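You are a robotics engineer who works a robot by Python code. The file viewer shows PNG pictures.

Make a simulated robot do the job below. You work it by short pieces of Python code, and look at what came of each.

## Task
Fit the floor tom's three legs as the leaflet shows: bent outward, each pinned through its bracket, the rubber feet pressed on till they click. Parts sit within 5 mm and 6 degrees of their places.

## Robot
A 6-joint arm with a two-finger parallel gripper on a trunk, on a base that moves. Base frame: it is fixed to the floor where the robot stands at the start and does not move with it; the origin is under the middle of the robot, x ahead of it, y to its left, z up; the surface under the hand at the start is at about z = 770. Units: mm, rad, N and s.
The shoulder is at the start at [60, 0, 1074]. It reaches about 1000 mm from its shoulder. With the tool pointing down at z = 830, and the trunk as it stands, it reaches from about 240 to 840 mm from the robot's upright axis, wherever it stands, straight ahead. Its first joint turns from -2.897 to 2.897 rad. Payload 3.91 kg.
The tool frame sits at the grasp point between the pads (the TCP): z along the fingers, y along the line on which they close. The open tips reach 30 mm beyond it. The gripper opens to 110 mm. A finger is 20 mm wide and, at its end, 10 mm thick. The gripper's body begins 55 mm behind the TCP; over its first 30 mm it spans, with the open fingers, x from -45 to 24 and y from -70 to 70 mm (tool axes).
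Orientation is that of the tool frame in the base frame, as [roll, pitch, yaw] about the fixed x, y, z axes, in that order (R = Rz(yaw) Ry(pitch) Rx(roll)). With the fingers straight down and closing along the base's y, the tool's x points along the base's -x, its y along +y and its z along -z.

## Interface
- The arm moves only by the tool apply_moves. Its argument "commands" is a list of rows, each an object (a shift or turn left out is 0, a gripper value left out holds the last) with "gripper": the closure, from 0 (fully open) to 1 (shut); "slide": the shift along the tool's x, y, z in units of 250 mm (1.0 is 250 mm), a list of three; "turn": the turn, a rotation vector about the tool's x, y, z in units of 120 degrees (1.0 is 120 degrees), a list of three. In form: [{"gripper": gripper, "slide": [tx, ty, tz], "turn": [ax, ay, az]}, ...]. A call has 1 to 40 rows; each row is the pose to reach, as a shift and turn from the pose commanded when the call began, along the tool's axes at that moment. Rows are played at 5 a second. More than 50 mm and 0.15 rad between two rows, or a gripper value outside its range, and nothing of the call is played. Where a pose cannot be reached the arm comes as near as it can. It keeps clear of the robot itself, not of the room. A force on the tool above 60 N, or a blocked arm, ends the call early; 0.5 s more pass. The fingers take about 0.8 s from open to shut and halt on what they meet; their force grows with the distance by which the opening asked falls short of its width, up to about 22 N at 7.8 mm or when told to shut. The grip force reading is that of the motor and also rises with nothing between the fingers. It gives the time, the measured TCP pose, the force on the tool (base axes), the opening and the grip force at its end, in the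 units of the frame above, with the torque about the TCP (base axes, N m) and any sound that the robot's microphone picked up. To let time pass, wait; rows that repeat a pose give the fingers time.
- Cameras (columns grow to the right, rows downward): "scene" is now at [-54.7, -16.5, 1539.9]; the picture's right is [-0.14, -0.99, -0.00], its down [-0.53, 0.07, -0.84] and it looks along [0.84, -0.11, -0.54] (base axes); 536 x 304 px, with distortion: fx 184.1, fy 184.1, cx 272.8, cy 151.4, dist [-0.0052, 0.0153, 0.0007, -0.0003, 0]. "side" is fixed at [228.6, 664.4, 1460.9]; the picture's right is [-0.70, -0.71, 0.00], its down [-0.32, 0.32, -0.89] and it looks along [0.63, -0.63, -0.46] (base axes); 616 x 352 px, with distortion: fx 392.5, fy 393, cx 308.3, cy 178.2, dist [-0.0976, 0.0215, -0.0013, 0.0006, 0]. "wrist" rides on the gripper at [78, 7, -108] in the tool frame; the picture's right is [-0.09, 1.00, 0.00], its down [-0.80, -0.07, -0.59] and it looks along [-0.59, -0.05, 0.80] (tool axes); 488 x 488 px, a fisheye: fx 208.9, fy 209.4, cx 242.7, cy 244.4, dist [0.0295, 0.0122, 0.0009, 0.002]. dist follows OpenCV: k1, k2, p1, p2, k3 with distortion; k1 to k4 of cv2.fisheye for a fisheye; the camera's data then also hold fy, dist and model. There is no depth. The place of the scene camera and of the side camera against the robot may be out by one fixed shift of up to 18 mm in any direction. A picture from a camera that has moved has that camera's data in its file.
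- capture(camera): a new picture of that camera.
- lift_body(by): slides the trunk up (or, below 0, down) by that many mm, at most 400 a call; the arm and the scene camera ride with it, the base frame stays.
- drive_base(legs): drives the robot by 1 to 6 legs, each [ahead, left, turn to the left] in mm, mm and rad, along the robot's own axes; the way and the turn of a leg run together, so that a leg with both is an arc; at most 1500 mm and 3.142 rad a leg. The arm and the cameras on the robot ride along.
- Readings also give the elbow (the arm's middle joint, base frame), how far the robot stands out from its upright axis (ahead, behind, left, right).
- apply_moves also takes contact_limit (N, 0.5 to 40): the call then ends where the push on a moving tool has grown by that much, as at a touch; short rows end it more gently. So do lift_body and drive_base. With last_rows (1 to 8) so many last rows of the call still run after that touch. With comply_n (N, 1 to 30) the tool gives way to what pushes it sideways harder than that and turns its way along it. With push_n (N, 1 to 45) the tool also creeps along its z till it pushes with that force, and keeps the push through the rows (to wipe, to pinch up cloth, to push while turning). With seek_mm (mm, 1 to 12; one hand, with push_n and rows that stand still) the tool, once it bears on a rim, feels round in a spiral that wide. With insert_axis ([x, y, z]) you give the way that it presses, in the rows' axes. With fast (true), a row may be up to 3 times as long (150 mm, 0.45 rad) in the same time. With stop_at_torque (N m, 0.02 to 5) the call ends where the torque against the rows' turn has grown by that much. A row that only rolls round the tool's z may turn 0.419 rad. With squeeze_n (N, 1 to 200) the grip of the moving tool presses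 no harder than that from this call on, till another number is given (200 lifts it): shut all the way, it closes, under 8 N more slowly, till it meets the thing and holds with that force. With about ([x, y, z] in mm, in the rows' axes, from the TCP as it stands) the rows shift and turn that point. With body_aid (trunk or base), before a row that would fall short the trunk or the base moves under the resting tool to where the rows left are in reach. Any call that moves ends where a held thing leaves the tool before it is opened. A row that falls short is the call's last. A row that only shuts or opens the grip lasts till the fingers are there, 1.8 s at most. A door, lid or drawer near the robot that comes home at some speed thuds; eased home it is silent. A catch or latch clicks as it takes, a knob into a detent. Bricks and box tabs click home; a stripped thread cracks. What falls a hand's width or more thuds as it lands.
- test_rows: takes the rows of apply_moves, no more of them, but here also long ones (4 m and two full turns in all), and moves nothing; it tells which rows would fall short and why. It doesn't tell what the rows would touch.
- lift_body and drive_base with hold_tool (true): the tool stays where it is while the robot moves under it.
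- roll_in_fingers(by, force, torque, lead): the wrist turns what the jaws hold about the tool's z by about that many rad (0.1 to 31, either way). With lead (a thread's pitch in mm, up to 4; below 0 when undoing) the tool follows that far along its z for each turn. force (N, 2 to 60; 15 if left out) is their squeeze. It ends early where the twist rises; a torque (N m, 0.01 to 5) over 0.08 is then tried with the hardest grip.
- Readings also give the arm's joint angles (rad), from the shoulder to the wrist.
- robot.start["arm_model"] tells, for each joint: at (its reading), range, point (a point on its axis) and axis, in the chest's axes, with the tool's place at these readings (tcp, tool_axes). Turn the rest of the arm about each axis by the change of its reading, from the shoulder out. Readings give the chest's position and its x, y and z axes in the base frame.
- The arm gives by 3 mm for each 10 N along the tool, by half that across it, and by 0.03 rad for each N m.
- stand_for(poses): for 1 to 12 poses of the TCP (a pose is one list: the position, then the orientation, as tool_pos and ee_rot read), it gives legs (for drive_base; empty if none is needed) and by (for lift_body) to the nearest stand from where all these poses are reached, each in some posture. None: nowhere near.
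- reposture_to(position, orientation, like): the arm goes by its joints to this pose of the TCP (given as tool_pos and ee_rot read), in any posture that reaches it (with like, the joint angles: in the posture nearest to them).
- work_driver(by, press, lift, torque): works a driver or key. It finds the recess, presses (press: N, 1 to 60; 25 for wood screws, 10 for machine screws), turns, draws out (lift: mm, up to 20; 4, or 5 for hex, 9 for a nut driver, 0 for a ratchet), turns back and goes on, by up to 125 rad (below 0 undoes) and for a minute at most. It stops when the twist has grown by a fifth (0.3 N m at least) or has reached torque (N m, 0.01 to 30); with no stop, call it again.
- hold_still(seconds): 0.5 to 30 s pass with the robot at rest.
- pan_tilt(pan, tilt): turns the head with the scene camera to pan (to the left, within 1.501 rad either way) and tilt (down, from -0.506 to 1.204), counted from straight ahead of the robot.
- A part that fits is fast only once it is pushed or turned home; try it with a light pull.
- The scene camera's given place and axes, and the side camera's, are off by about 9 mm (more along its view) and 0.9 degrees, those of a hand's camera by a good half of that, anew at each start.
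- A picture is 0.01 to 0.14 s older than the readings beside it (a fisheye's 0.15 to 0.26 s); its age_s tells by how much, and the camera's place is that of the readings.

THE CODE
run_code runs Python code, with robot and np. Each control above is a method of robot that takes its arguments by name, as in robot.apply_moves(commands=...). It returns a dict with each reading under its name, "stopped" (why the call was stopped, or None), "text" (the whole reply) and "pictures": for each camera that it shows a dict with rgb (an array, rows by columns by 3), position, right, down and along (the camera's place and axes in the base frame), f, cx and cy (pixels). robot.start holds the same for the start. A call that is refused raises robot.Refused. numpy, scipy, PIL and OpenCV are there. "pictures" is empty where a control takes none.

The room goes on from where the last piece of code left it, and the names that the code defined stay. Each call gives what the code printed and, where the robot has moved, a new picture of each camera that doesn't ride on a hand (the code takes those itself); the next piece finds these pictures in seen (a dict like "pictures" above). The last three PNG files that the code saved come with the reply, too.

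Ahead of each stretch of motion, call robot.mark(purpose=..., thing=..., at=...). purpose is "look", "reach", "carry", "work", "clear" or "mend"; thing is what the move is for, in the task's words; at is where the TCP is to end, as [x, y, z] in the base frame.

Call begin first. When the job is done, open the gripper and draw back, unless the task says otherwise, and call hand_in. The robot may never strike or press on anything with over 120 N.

Request:
begin()

```text
The code runs in /workdir/runs/start0.
t: 0.0
tool_pos: [454.1, -214.4, 1235.9]
ee_rot: [3.142, 0.0, -3.141]
wrist_force: [-0.7, 0.8, 0.3]
ft_torque: [-0.01, 0.0, 0.01]
grip_width: 110.0
gripper_force: 0.0
joint angles: [0.351, 0.311, 0.0, 1.278, 0.0, 1.553, -0.351]
elbow: [137.6, -30.5, 1500.8]
trunk travel left (down, up): [-489.0, 51.0]
robot x, y, heading: [1.6, 0.7, -0.002]
stands out: [517.0, 280.0, 280.0, 284.0]
chest position: [0.2, -0.9, 1073.5]
chest axes: [[1.0, 0.0, -0.0006], [0.0, 1.0, 0.0005], [0.0006, -0.0005, 1.0]]
head pan, tilt: [-0.136, 0.565]
at 0 s; pictures: scene, side
```

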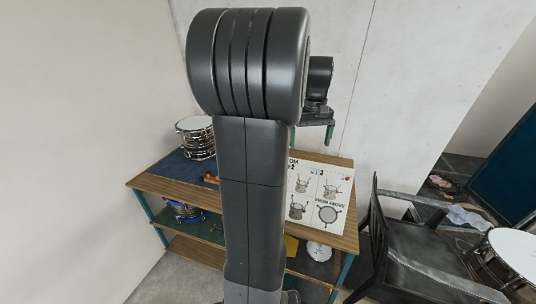

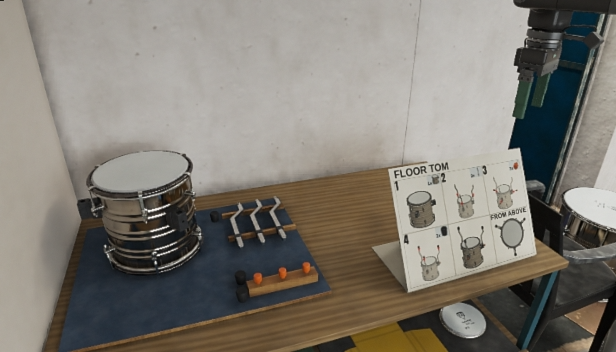

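```python
from PIL import Image
import cv2, os
print(robot.start.keys())
print(robot.start['arm_model'])
def save(img,name,scale=1,box=None):
    im=Image.fromarray(img)
    if box: im=im.crop(box)
    if scale!=1: im=im.resize((int(im.width*scale),int(im.height*scale)),Image.LANCZOS)
    im.save(name)
P=robot.start['pictures']
for k,v in P.items(): print(k,{a:b for a,b in v.items() if a!='rgb'})
r=robot.capture(camera='wrist'); print(r['text'])
w=r['pictures']['wrist']; print({a:b for a,b in w.items() if a!='rgb'})
save(w['rgb'],'w.png',2)
save(P['side']['rgb'],'a.png',6,(370,135,550,305))
save(P['side']['rgb'],'b.png',4,(60,130,340,330))
```

```text
dict_keys(['stopped', 'text', 't', 'tool_pos', 'ee_rot', 'wrist_force', 'ft_torque', 'grip_width', 'gripper_force', 'joint angles', 'elbow', 'trunk travel left (down, up)', 'robot x, y, heading', 'stands out', 'chest position', 'chest axes', 'head pan, tilt', 'pictures', 'arm_model'])
{'at': [0.34994, 0.31102, 0.0, 1.27793, 0.0, 1.55264, -0.34994], 'range': [[-2.86234, 2.86234], [-1.46608, 2.05949], [0.0, 0.0], [0.03491, 2.6529], [-2.86234, 2.86234], [-2.00713, 2.00713], [-3.00197, 3.00197]], 'point': [[59.4, 0.5, -179.8], [59.3, 0.6, 0.2], [96.3, -12.9, 123.0], [138.0, -28.0, 424.9], [245.4, -67.2, 372.9], [453.0, -212.3, 368.6], [453.0, -212.4, 298.6]], 'axis': [[0.0006, -0.0005, -1.0], [0.3429, 0.9394, -0.0003], [0.0, 0.0, 0.0], [0.3429, 0.9394, -0.0003], [0.9392, -0.3428, -0.0175], [0.3429, 0.9394, -0.0003], [0.0005, -0.0005, -1.0]], 'slides': [False, False, False, False, False, False, False], 'tcp': [453.1, -212.4, 163.6], 'tool_axes': [[-1.0, 0.0, -0.0005], [0.0, 1.0, -0.0005], [0.0005, -0.0005, -1.0]]}
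scene {'position': array([ -54.7,  -16.5, 1539.9]), 'right': array([-1.361e-01, -9.907e-01, -4.000e-04]), 'down': array([-0.5316,  0.0734, -0.8438]), 'along': array([ 0.836 , -0.1146, -0.5367]), 'f': 184.1, 'cx': 272.8, 'cy': 151.4, 'fy': 184.1, 'dist': array([-0.0052,  0.0153,  0.0007, -0.0003,  0.    ]), 'model': 'radial', 'age_s': 0.04}
wrist {'position': array([ 376.5, -205.8, 1344.8]), 'right': array([ 8.740e-02,  9.962e-01, -5.000e-04]), 'down': array([ 0.8019, -0.0701,  0.5932]), 'along': array([ 0.591 , -0.0523, -0.8051]), 'f': 208.9, 'cx': 242.7, 'cy': 244.4, 'fy': 209.4, 'dist': array([0.0295, 0.0122, 0.0009, 0.002 ]), 'model': 'fisheye', 'age_s': 0.169}
side {'position': array([ 228.6,  664.4, 1460.9]), 'right': array([-0.7028, -0.7114,  0.    ]), 'down': array([-0.3243,  0.3204, -0.89  ]), 'along': array([ 0.6331, -0.6255, -0.4559]), 'f': 392.5, 'cx': 308.3, 'cy': 178.2, 'fy': 393.0, 'dist': array([-0.0976,  0.0215, -0.0013,  0.0006,  0.    ]), 'model': 'radial', 'age_s': 0.062}
taken
{'position': array([ 376.5, -205.8, 1344.8]), 'right': array([ 8.740e-02,  9.962e-01, -5.000e-04]), 'down': array([ 0.8019, -0.0701,  0.5932]), 'along': array([ 0.591 , -0.0523, -0.8051]), 'f': 208.9, 'cx': 242.7, 'cy': 244.4, 'fy': 209.4, 'dist': array([0.0295, 0.0122, 0.0009, 0.002 ]), 'model': 'fisheye', 'age_s': 0.169}
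at 0 s; pictures: w.png, a.png, b.png
```

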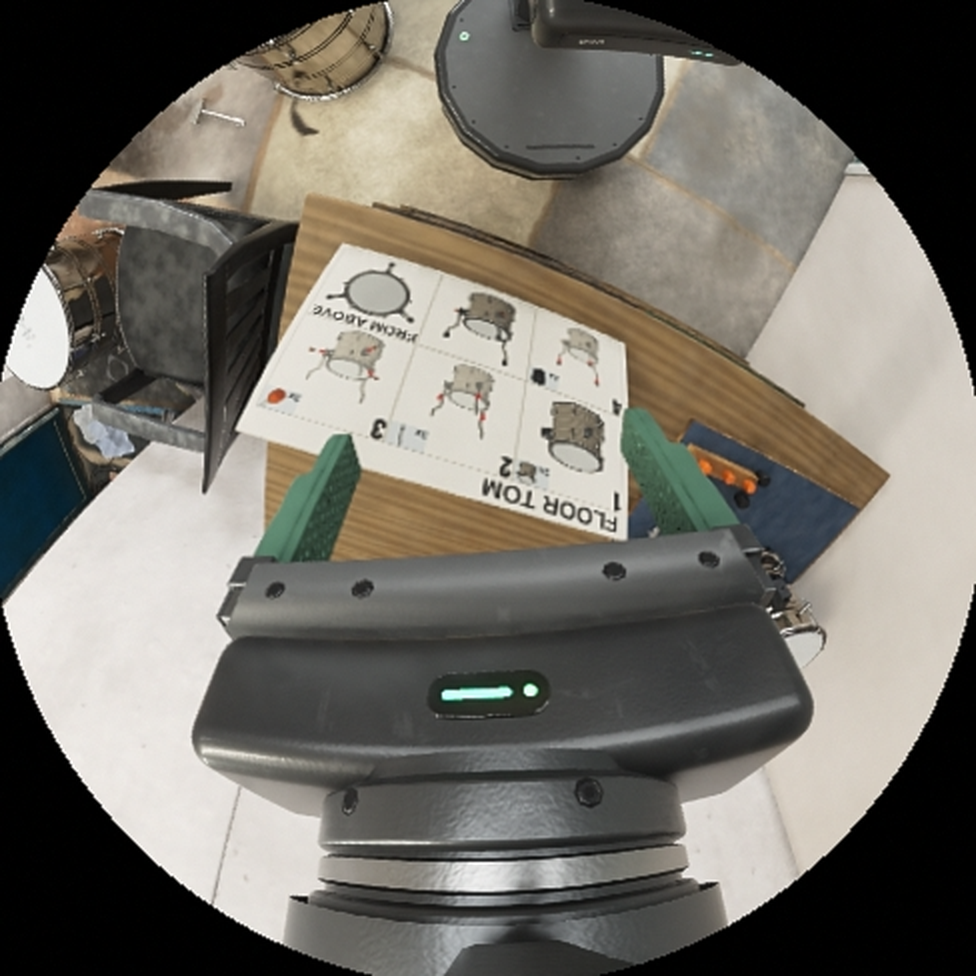

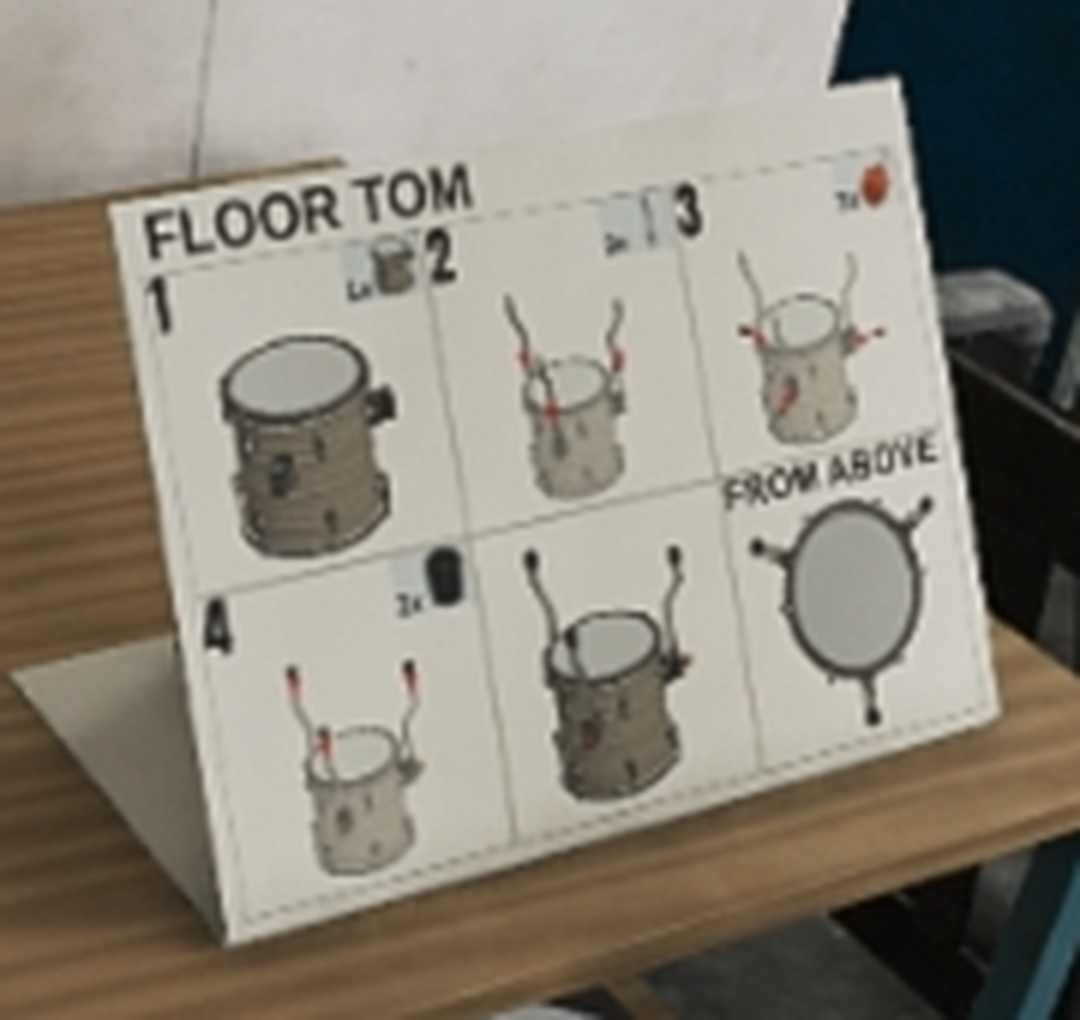

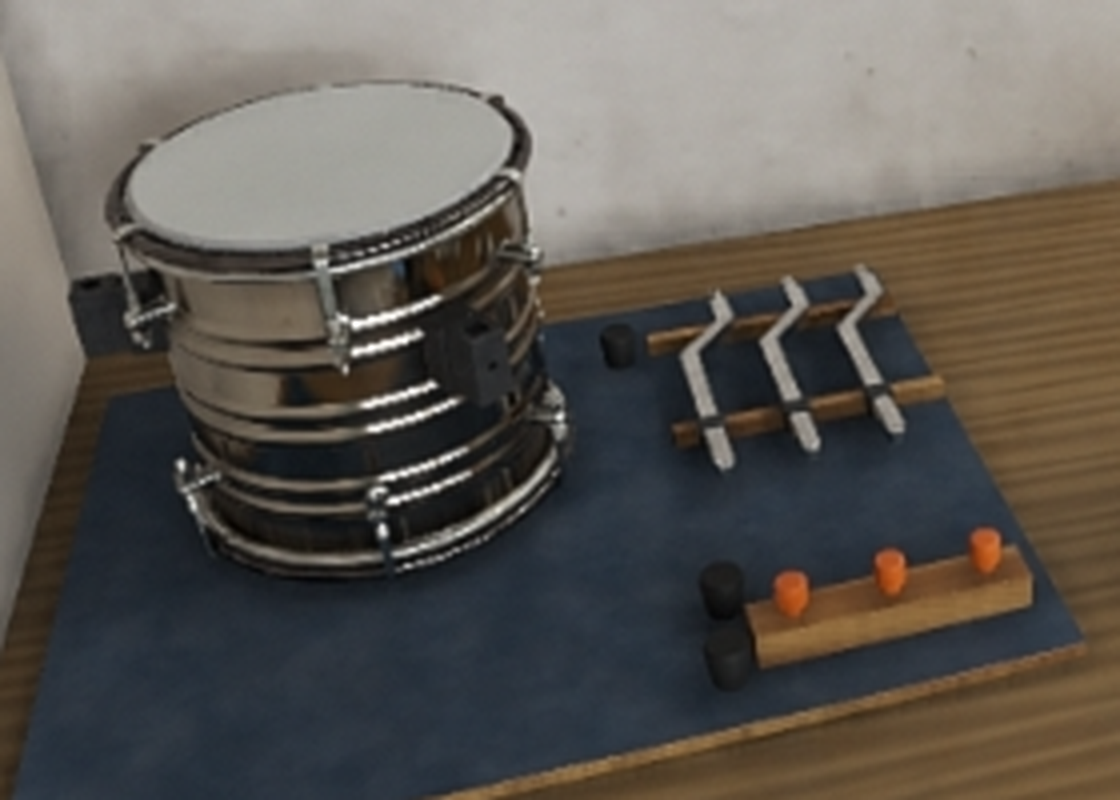

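```python
from scipy.spatial.transform import Rotation as Rot
from scipy.optimize import least_squares
np.set_printoptions(precision=3,suppress=True,linewidth=160)
def KD(c):
    return np.array([[c['f'],0,c['cx']],[0,c['fy'],c['cy']],[0,0,1.]]),np.array(c['dist'],float)
def CR(c):
    M=np.array([c['right'],c['down'],c['along']],float).T
    U,_,V=np.linalg.svd(M); return U@V
def ray(c,uv):
    K,D=KD(c); uv=np.array(uv,float).reshape(-1,2)
    if c['model']=='fisheye':
        x=(uv[:,0]-c['cx'])/c['f']; y=(uv[:,1]-c['cy'])/c['fy']; td=np.hypot(x,y); t=td.copy()
        for i in range(20):
            f=t*(1+D[0]*t**2+D[1]*t**4+D[2]*t**6+D[3]*t**8)-td
            df=1+3*D[0]*t**2+5*D[1]*t**4+7*D[2]*t**6+9*D[3]*t**8
            t-=f/df
        s=np.sin(t)/np.maximum(td,1e-9); d=np.c_[x*s,y*s,np.cos(t)]
    else:
        n=cv2.undistortPoints(uv.reshape(-1,1,2),K,D).reshape(-1,2); d=np.c_[n,np.ones(len(n))]
        d/=np.linalg.norm(d,axis=1)[:,None]
    return d@CR(c).T
def proj(c,X):
    K,D=KD(c); X=np.array(X,float).reshape(-1,3); Y=(X-c['position'])@CR(c)
    if c['model']=='fisheye':
        r=np.hypot(Y[:,0],Y[:,1]); t=np.arctan2(r,Y[:,2]); td=t*(1+D[0]*t**2+D[1]*t**4+D[2]*t**6+D[3]*t**8)
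        s=td/np.maximum(r,1e-9); return np.c_[c['f']*Y[:,0]*s+c['cx'],c['fy']*Y[:,1]*s+c['cy']]
    x=Y[:,0]/Y[:,2]; y=Y[:,1]/Y[:,2]; r2=x*x+y*y; k=1+D[0]*r2+D[1]*r2**2+D[4]*r2**3
    xd=x*k+2*D[2]*x*y+D[3]*(r2+2*x*x); yd=y*k+D[2]*(r2+2*y*y)+2*D[3]*x*y
    return np.c_[c['f']*xd+c['cx'],c['fy']*yd+c['cy']]
def onz(c,uv,z):
    d=ray(c,uv); t=(z-c['position'][2])/d[:,2]; return np.squeeze(c['position']+d*t[:,None])
def tri(obs):
    A=np.zeros((3,3));b=np.zeros(3)
    for c,uv in obs:
        d=ray(c,uv)[0]; M=np.eye(3)-np.outer(d,d); A+=M; b+=M@c['position']
    X=np.linalg.solve(A,b)
    return X,[float(np.linalg.norm(np.cross(X-c['position'],ray(c,uv)[0]))) for c,uv in obs]
def virt(c,target,f,size=(900,900),up=(0,0,1)):
    a=np.array(target,float)-c['position']; a/=np.linalg.norm(a)
    r=np.cross(a,up); r/=np.linalg.norm(r); d=np.cross(a,r)
    W,H=size; u,v=np.meshgrid(np.arange(W),np.arange(H))
    D=a+((u.ravel()-W/2)/f)[:,None]*r+((v.ravel()-H/2)/f)[:,None]*d
    uv=proj(c,c['position']+100*D).astype(np.float32)
    im=cv2.remap(c['rgb'],uv[:,0].reshape(H,W),uv[:,1].reshape(H,W),cv2.INTER_CUBIC)
    return dict(rgb=im,position=c['position'],right=r,down=d,along=a,f=f,fy=f,cx=W/2,cy=H/2,dist=np.zeros(5),model='radial')
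def ortho(c,z,x0,x1,y0,y1,s=2):
    # up=+x, left=+y
    xs=np.arange(x1,x0,-1/s); ys=np.arange(y1,y0,-1/s); Y,X=np.meshgrid(ys,xs)
    uv=proj(c,np.c_[X.ravel(),Y.ravel(),np.full(X.size,z)]).astype(np.float32)
    return cv2.remap(c['rgb'],uv[:,0].reshape(X.shape),uv[:,1].reshape(X.shape),cv2.INTER_CUBIC)
def cap(name,n=1):
    L=[robot.capture(camera=name)['pictures'][name] for i in range(n)]
    c=dict(L[-1]); c['rgb']=np.clip(np.mean([l['rgb'].astype(float) for l in L],0)+.5,0,255).astype(np.uint8); return c
w0=cap('wrist',6); s0=cap('side',6); h0=cap('scene',6)
print(np.abs(w0['rgb'].astype(float)-w['rgb']).mean())
t=onz(w0,(232,190),850)
v=virt(w0,t,1100,(1200,900),up=(1,-0.3,0)); save(v['rgb'],'a.png')
save(h0['rgb'],'b.png',4,(110,90,380,290))
save(ortho(s0,770,250,1150,-550,650,1),'c.png')
```

```text
1.5506542260145122
at 0 s; pictures: a.png, b.png, c.png
```

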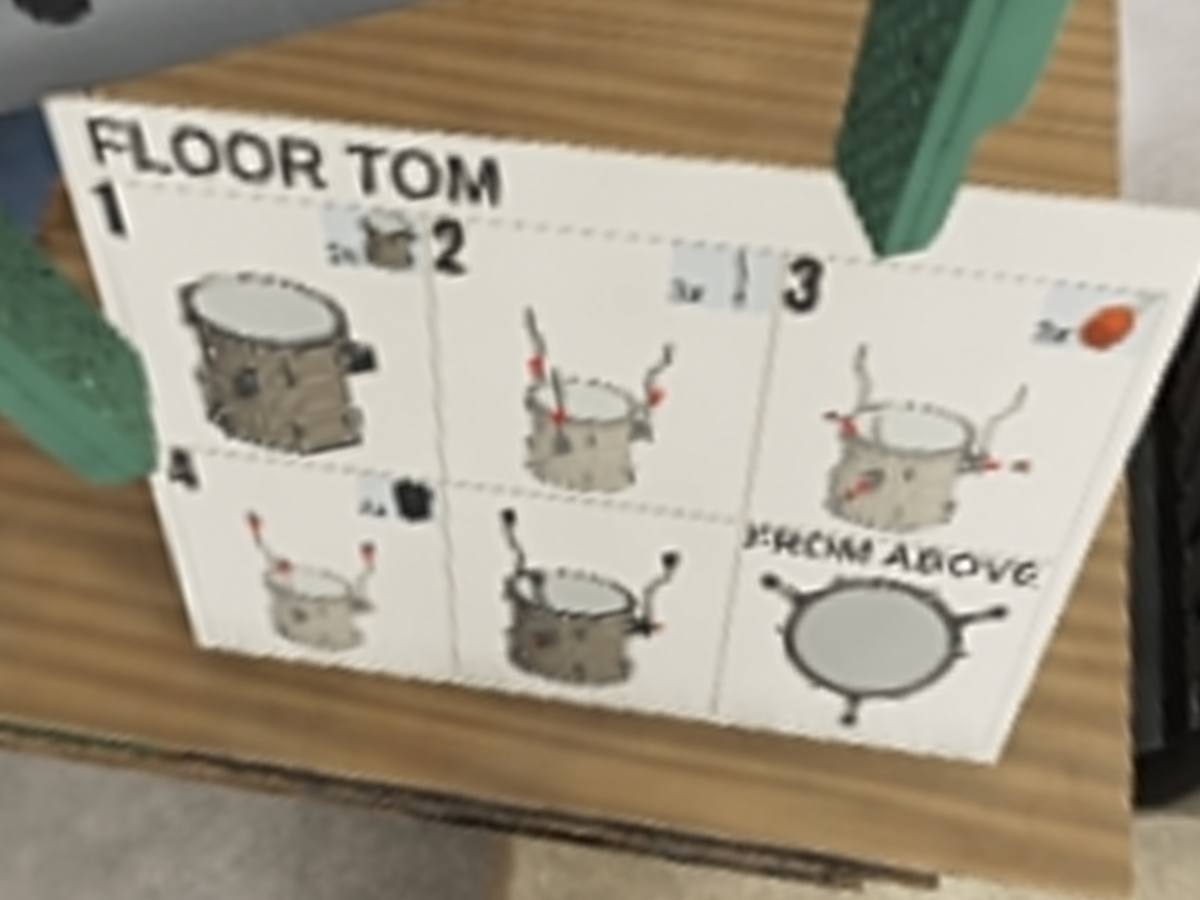

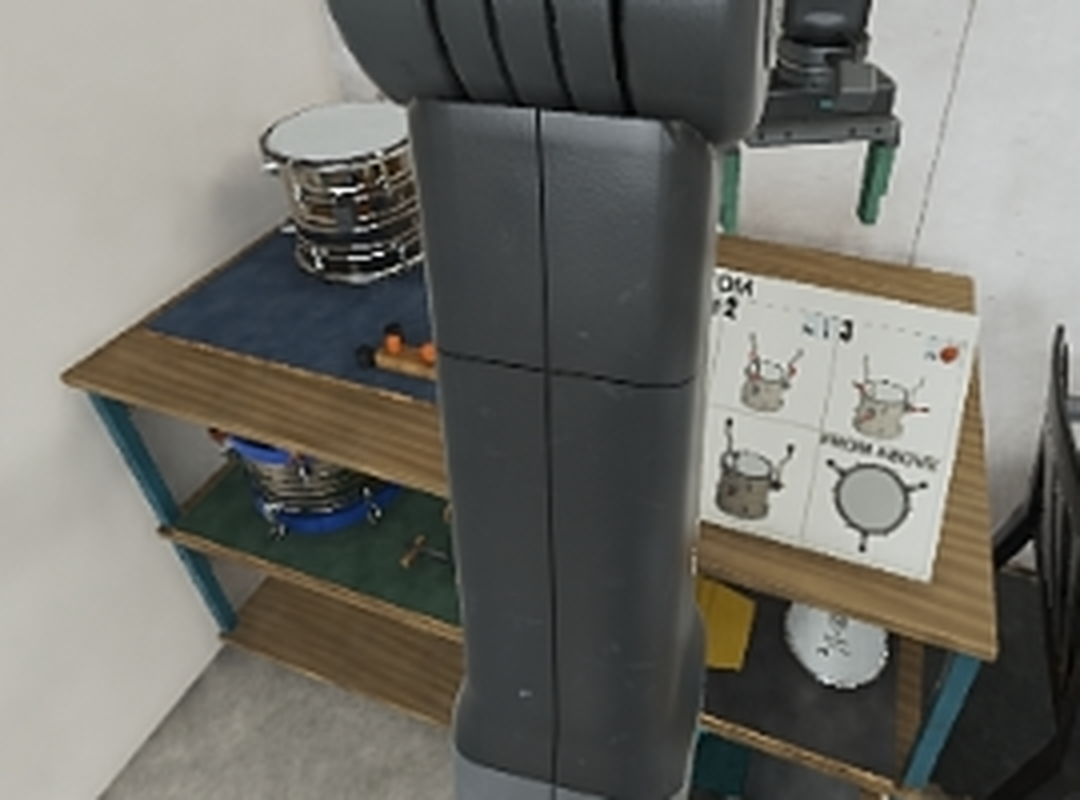

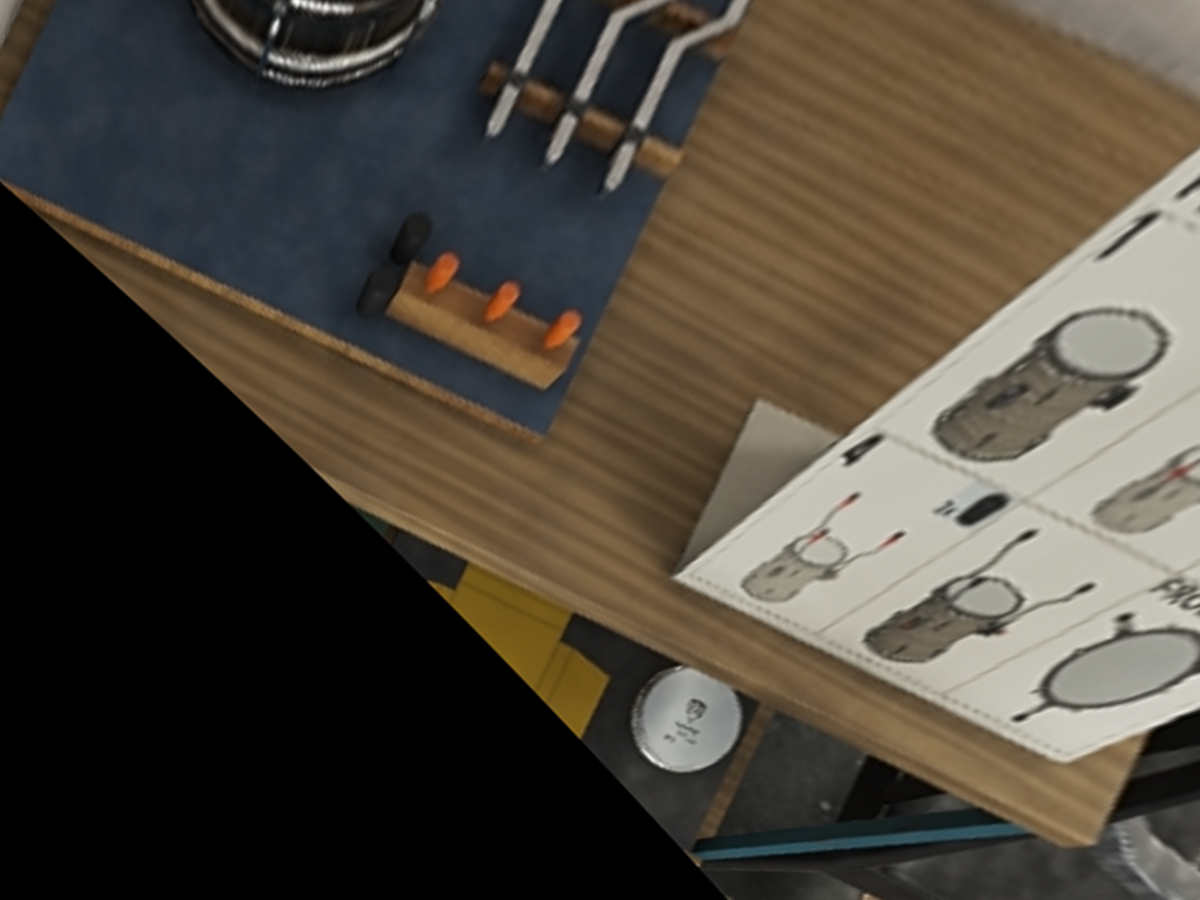

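```python
def sc(u,v): return (110+u/4-.5+.125,90+v/4-.5+.125)
def sd(u,v): return (60+u/4-.375,130+v/4-.375)
print('pin1 top',tri([(h0,sc(394,338)),(s0,sd(791,580))]))
print('drum top',tri([(h0,sc(346,130)),(s0,sd(320,167))]))
print('bracket',tri([(h0,sc(346,212)),(s0,sd(492,366))]))
print('corner',tri([(h0,sc(996,655)),(s0,(568,263)),(w0,(153,97))]))
print('leaflet corner',tri([(h0,sc(930,581)),(s0,(370+998/6,135+716/6)),(w0,(171,121))]))
print('table left corner',onz(h0,sc(62,376),770),onz(w0,(444,237),770))
print('wall floor',onz(h0,sc(100,798),0),onz(h0,sc(222,645),0), onz(w0,(375,180),0), onz(w0,(423,88),0))
save(ortho(s0,785,650,1500,-200,800,1.2),'c.png')
save(ortho(w0,0,-800,1200,-1000,1400,.45),'a.png')
save(ortho(h0,0,-800,1200,-1000,1400,.45),'b.png')
```

```text
pin1 top (array([825.372, 246.576, 843.496]), [5.929816359771395, 5.929816359771429])
drum top (array([1175.258,  345.154, 1027.207]), [6.122597197785292, 6.122597197785423])
bracket (array([1004.649,  327.125,  953.797]), [12.108438710161147, 12.108438710161211])
corner (array([ 306.376, -426.852,  776.792]), [4.584738378345111, 2.827806315755895, 4.609220816516388])
leaflet corner (array([ 382.784, -386.691,  790.57 ]), [5.248542972977883, 3.868167612424691, 4.788364401559347])
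table left corner [905.929 760.581 770.   ] [836.925 680.396 770.   ]
wall floor [669.689 877.53    0.   ] [923.981 763.954   0.   ] [858.569 737.957   0.   ] [ 140.894 1061.898    0.   ]
at 0 s; pictures: c.png, a.png, b.png
```

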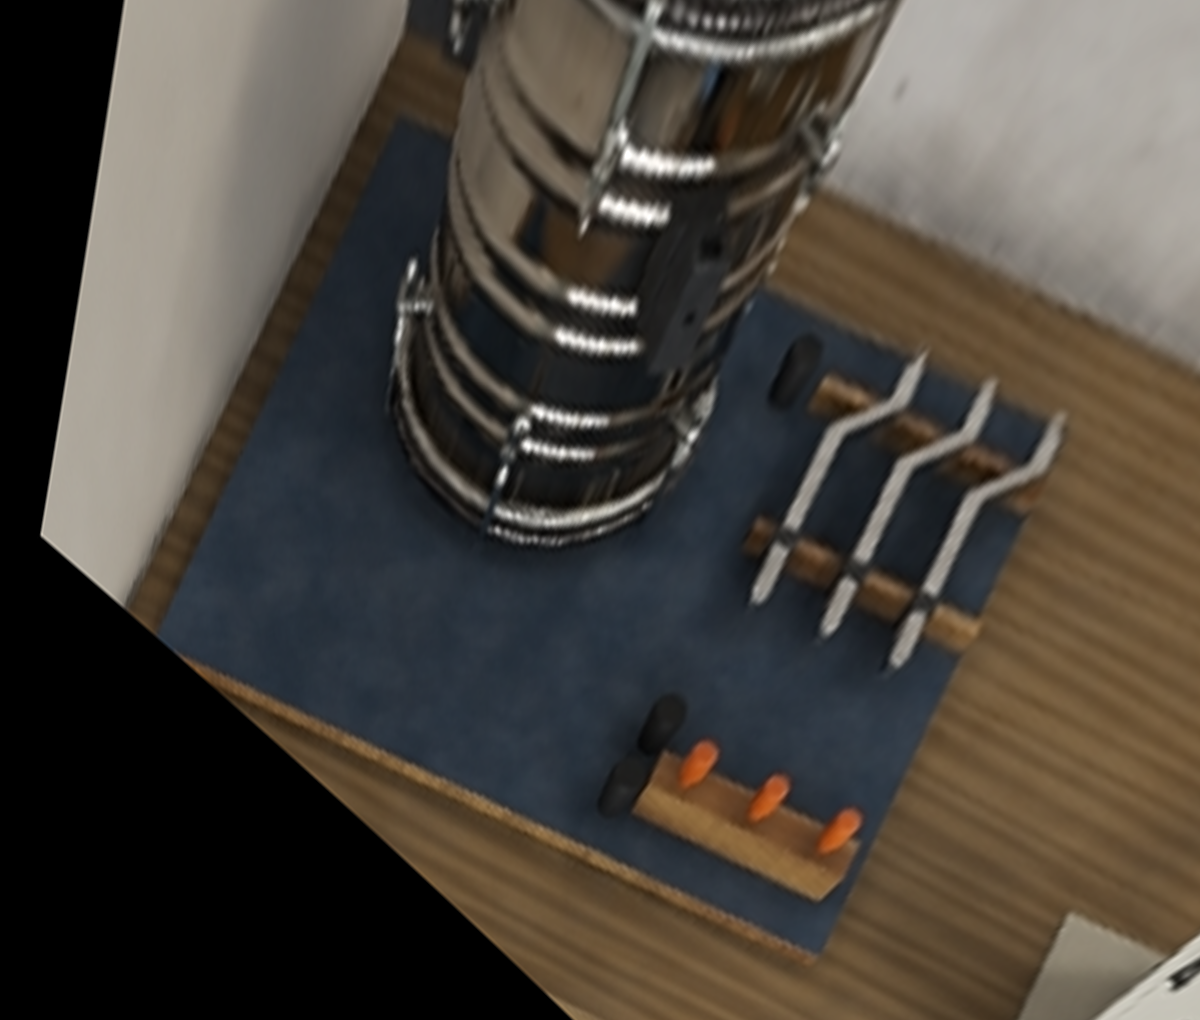

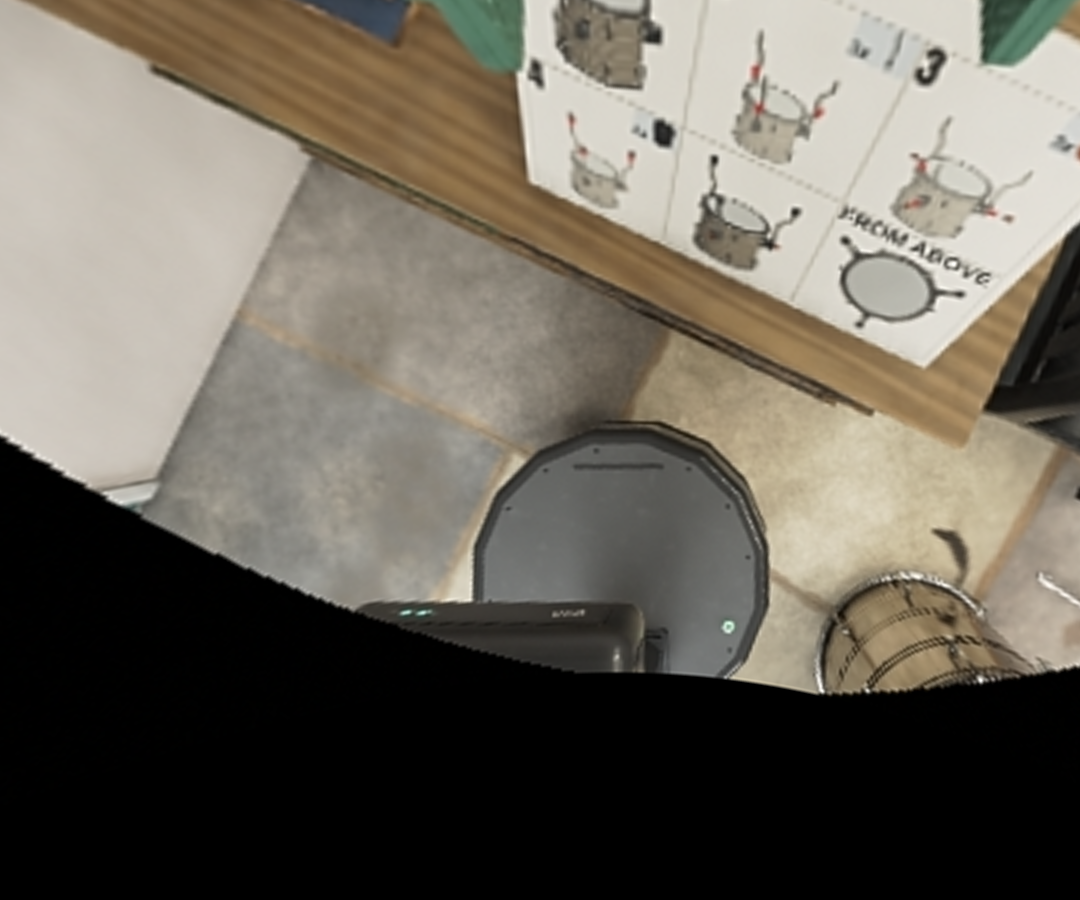

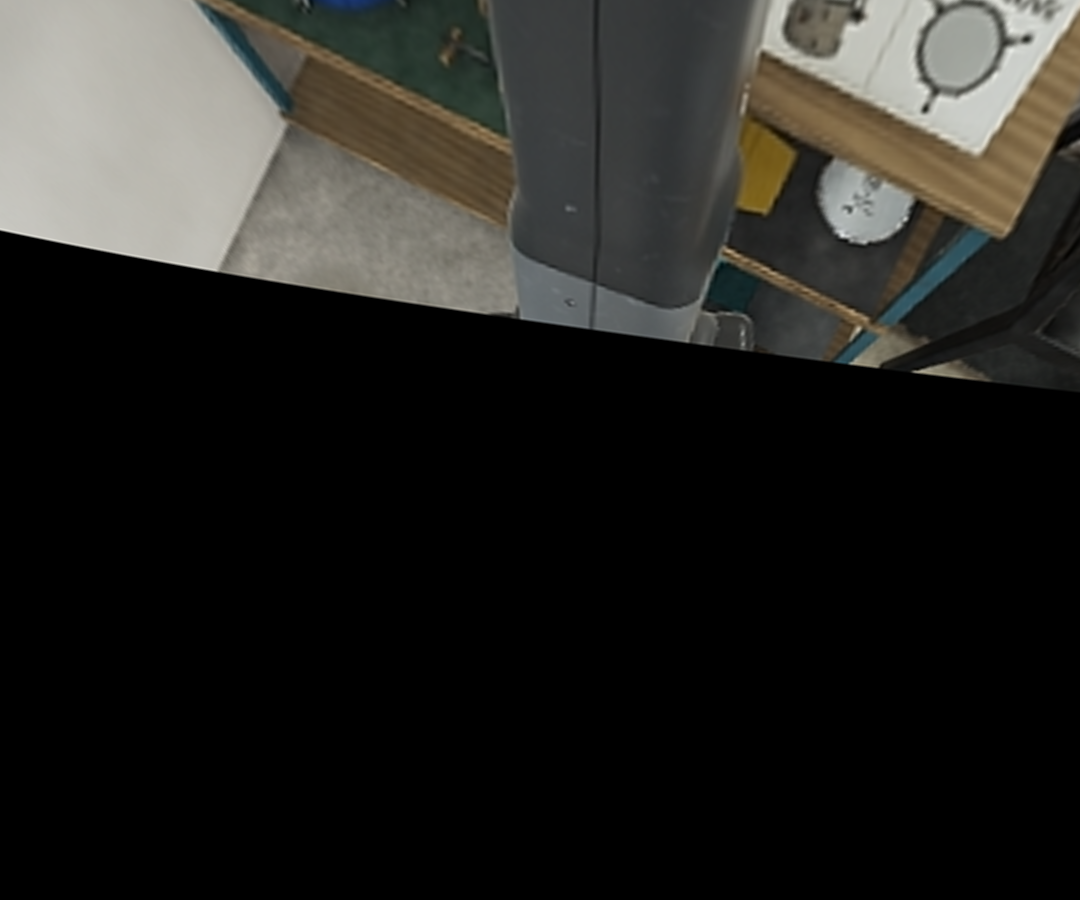

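```python
save(ortho(w0,770,100,1000,-600,800,.8),'a.png')
save(w0['rgb'],'b.png',4,(140,80,460,260))
th=np.radians(-25.5)
U=np.array([np.cos(th),np.sin(th),0]);V=np.array([-np.sin(th),np.cos(th),0]);Z=np.array([0,0,1.])
RT=np.c_[U,V,Z]
def T(p): return np.array(p)@RT
def B(p): return np.array(p,float)@RT.T
for n,p in dict(matFR=(1084,640),matBR=(888,268),matBL=(108,398),matF=(440,795),matL=(20,795),tabL=(2,650),tabBL=(86,360),tabB=(1118,180)).items():
    print(n,T(onz(s0,sd(*p),785 if 'mat' in n else 770)))
```

```text
matFR [584.887 409.541 785.   ]
matBR [1064.998  398.322  785.   ]
matBL [1064.606 1027.165  785.   ]
matF [583.265 790.553 785.   ]
matL [ 651.205 1019.27   785.   ]
tabL [ 800.984 1060.032  770.   ]
tabBL [1156.364 1061.056  770.   ]
tabB [1183.716  130.968  770.   ]
at 0 s; pictures: a.png, b.png
```

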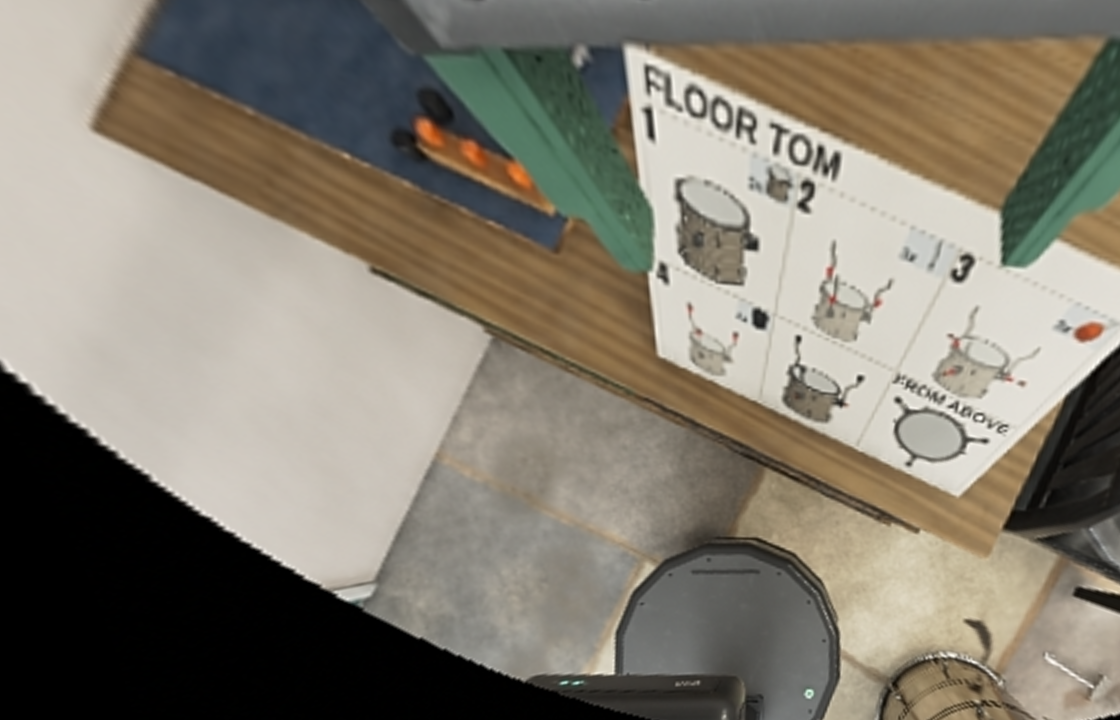

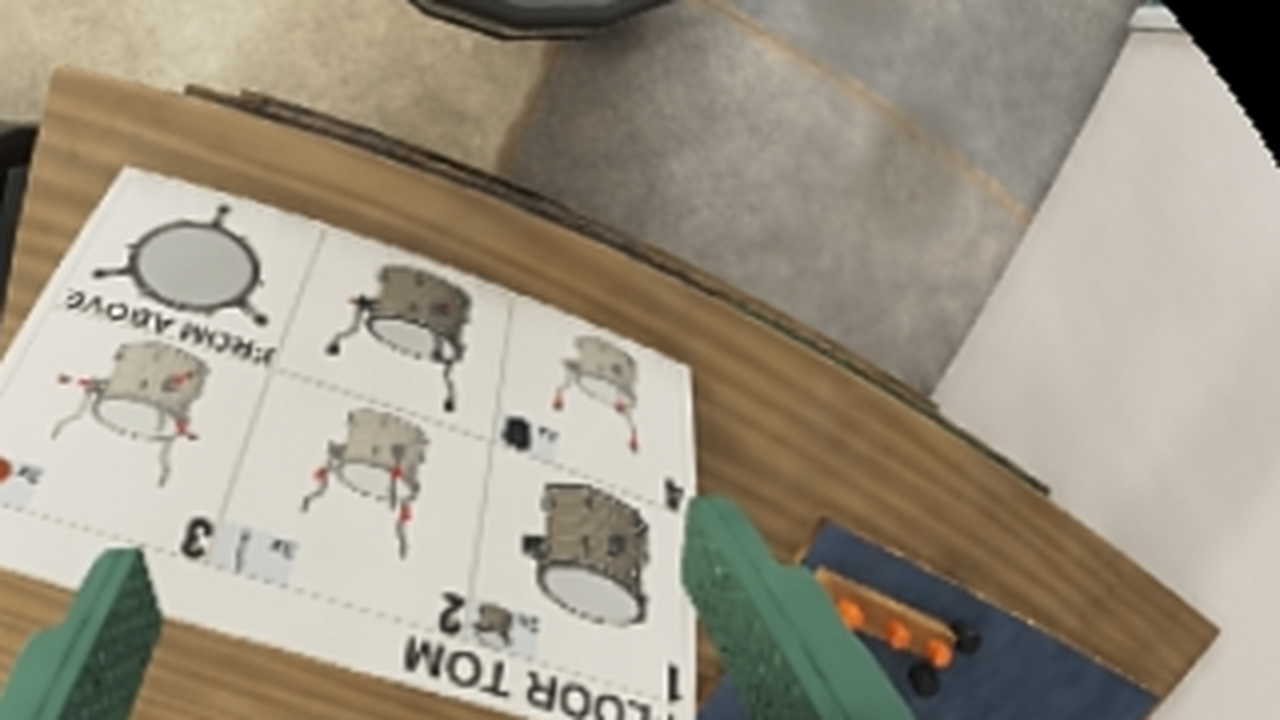

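```python
def leg_to(cur,goal):
    x,y,h=cur; dth=goal[2]-h
    d=np.array([[np.cos(h),np.sin(h)],[-np.sin(h),np.cos(h)]])@(np.array(goal[:2])-[x,y])
    if abs(dth)>1e-6:
        Vm=np.array([[np.sin(dth),-(1-np.cos(dth))],[1-np.cos(dth),np.sin(dth)]])/dth
        d=np.linalg.solve(Vm,d)
    return [float(d[0]),float(d[1]),float(dth)]
g=B([150,580,0]); L=leg_to(robot.start['robot x, y, heading'],[g[0],g[1],th]); print(g,L)
robot.mark(purpose='reach',thing='legs',at=[float(a) for a in B([604,366,1236])])
r=robot.drive_base(legs=[L]); print(r['text'])
print(T(list(r['robot x, y, heading'][:2])+[0]))
w1=cap('wrist',4); save(w1['rgb'],'w.png',2)
```

```text
[385.084 458.923   0.   ] [274.6086859291937, 536.2057036297025, -0.44305895925855404]
t: 3.5
tool_pos: [702.4, 66.2, 1237.7]
ee_rot: [3.141, -0.002, 2.692]
wrist_force: [1.7, 0.3, -0.5]
ft_torque: [-0.01, 0.0, 0.0]
grip_width: 110.0
gripper_force: 0.1
joint angles: [0.351, 0.312, 0.0, 1.278, 0.0, 1.553, -0.351]
elbow: [500.3, 367.4, 1496.5]
trunk travel left (down, up): [-489.0, 51.0]
robot x, y, heading: [384.4, 459.3, -0.45]
stands out: [517.0, 280.0, 280.0, 284.0]
chest position: [385.9, 456.2, 1073.0]
chest axes: [[0.9006, -0.4347, -0.0005], [0.4347, 0.9006, 0.0008], [0.0001, -0.0009, 1.0]]
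head pan, tilt: [-0.136, 0.565]
[149.22  580.046   0.   ]
at 4 s; pictures: scene, side, w.png
```

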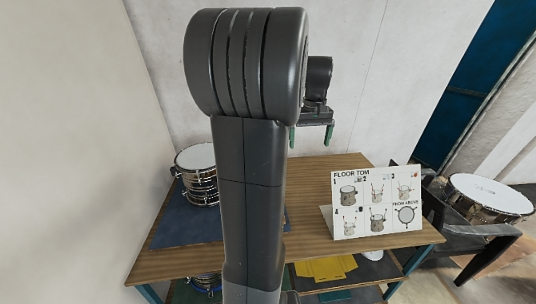

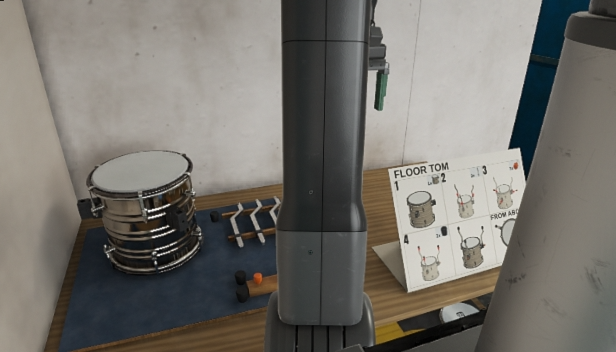

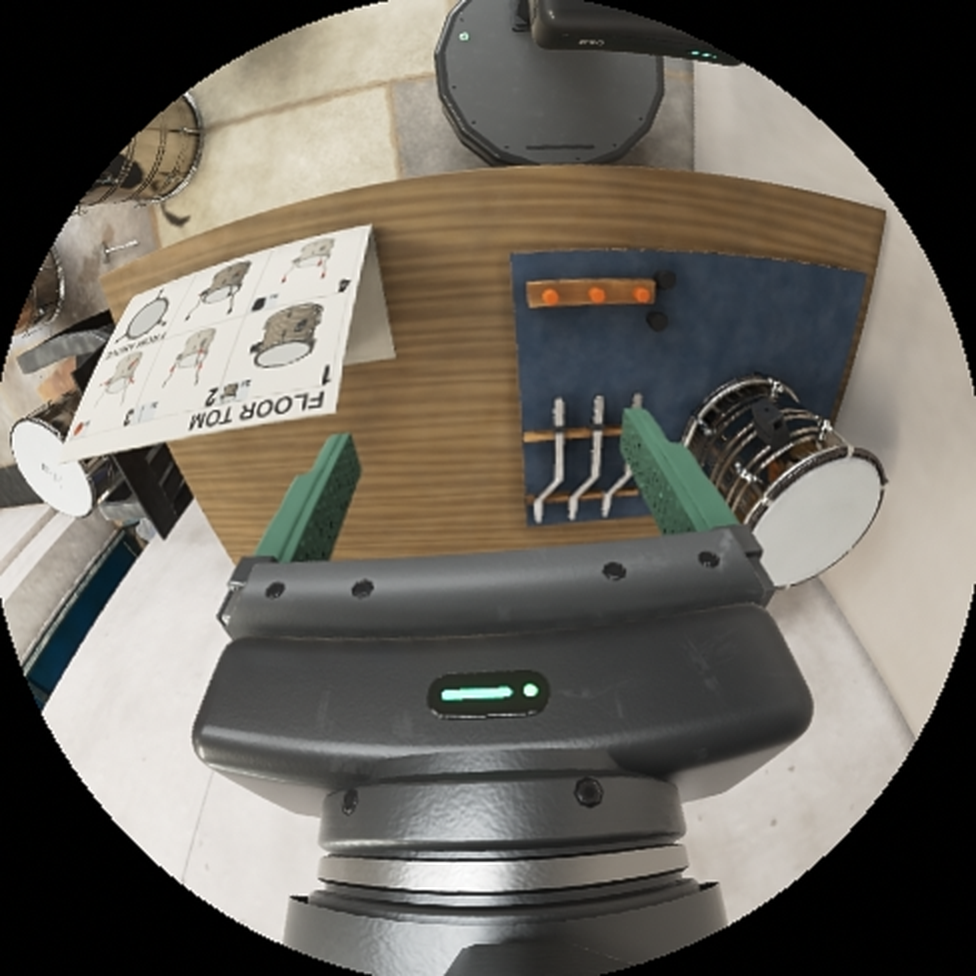

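```python
def tc(c):
    c=dict(c)
    for k in('position','right','down','along'): c[k]=T(c[k])
    return c
ST={'r':r}
def pose(r=None):
    r=r or ST['r']; return T(r['tool_pos']),RT.T@Rot.from_euler('xyz',r['ee_rot']).as_matrix()
W={}
def wc(name,n=4):
    c=tc(cap('wrist',n)); c['tp'],c['tR']=pose(); c['gw']=ST['r']['grip_width']; W[name]=c; return c
S0=tc(s0); H0=tc(h0); H1=tc(cap('scene',4)); c=wc(1,6)
v=virt(c,(900,800,930),1700,(1000,900)); save(v['rgb'],'a.png')
save(ortho(c,810,560,1100,350,750,2),'b.png')
v2=virt(H1,(900,800,930),2000,(1000,900)); save(v2['rgb'],'c.png')
print(pose(),c['position'])
```

```text
(array([ 605.476,  362.142, 1237.7  ]), array([[-1.   ,  0.005, -0.002],
       [ 0.005,  1.   ,  0.001],
       [ 0.002,  0.001, -1.   ]])) [ 527.112  369.414 1345.8  ]
at 4 s; pictures: a.png, b.png, c.png
```

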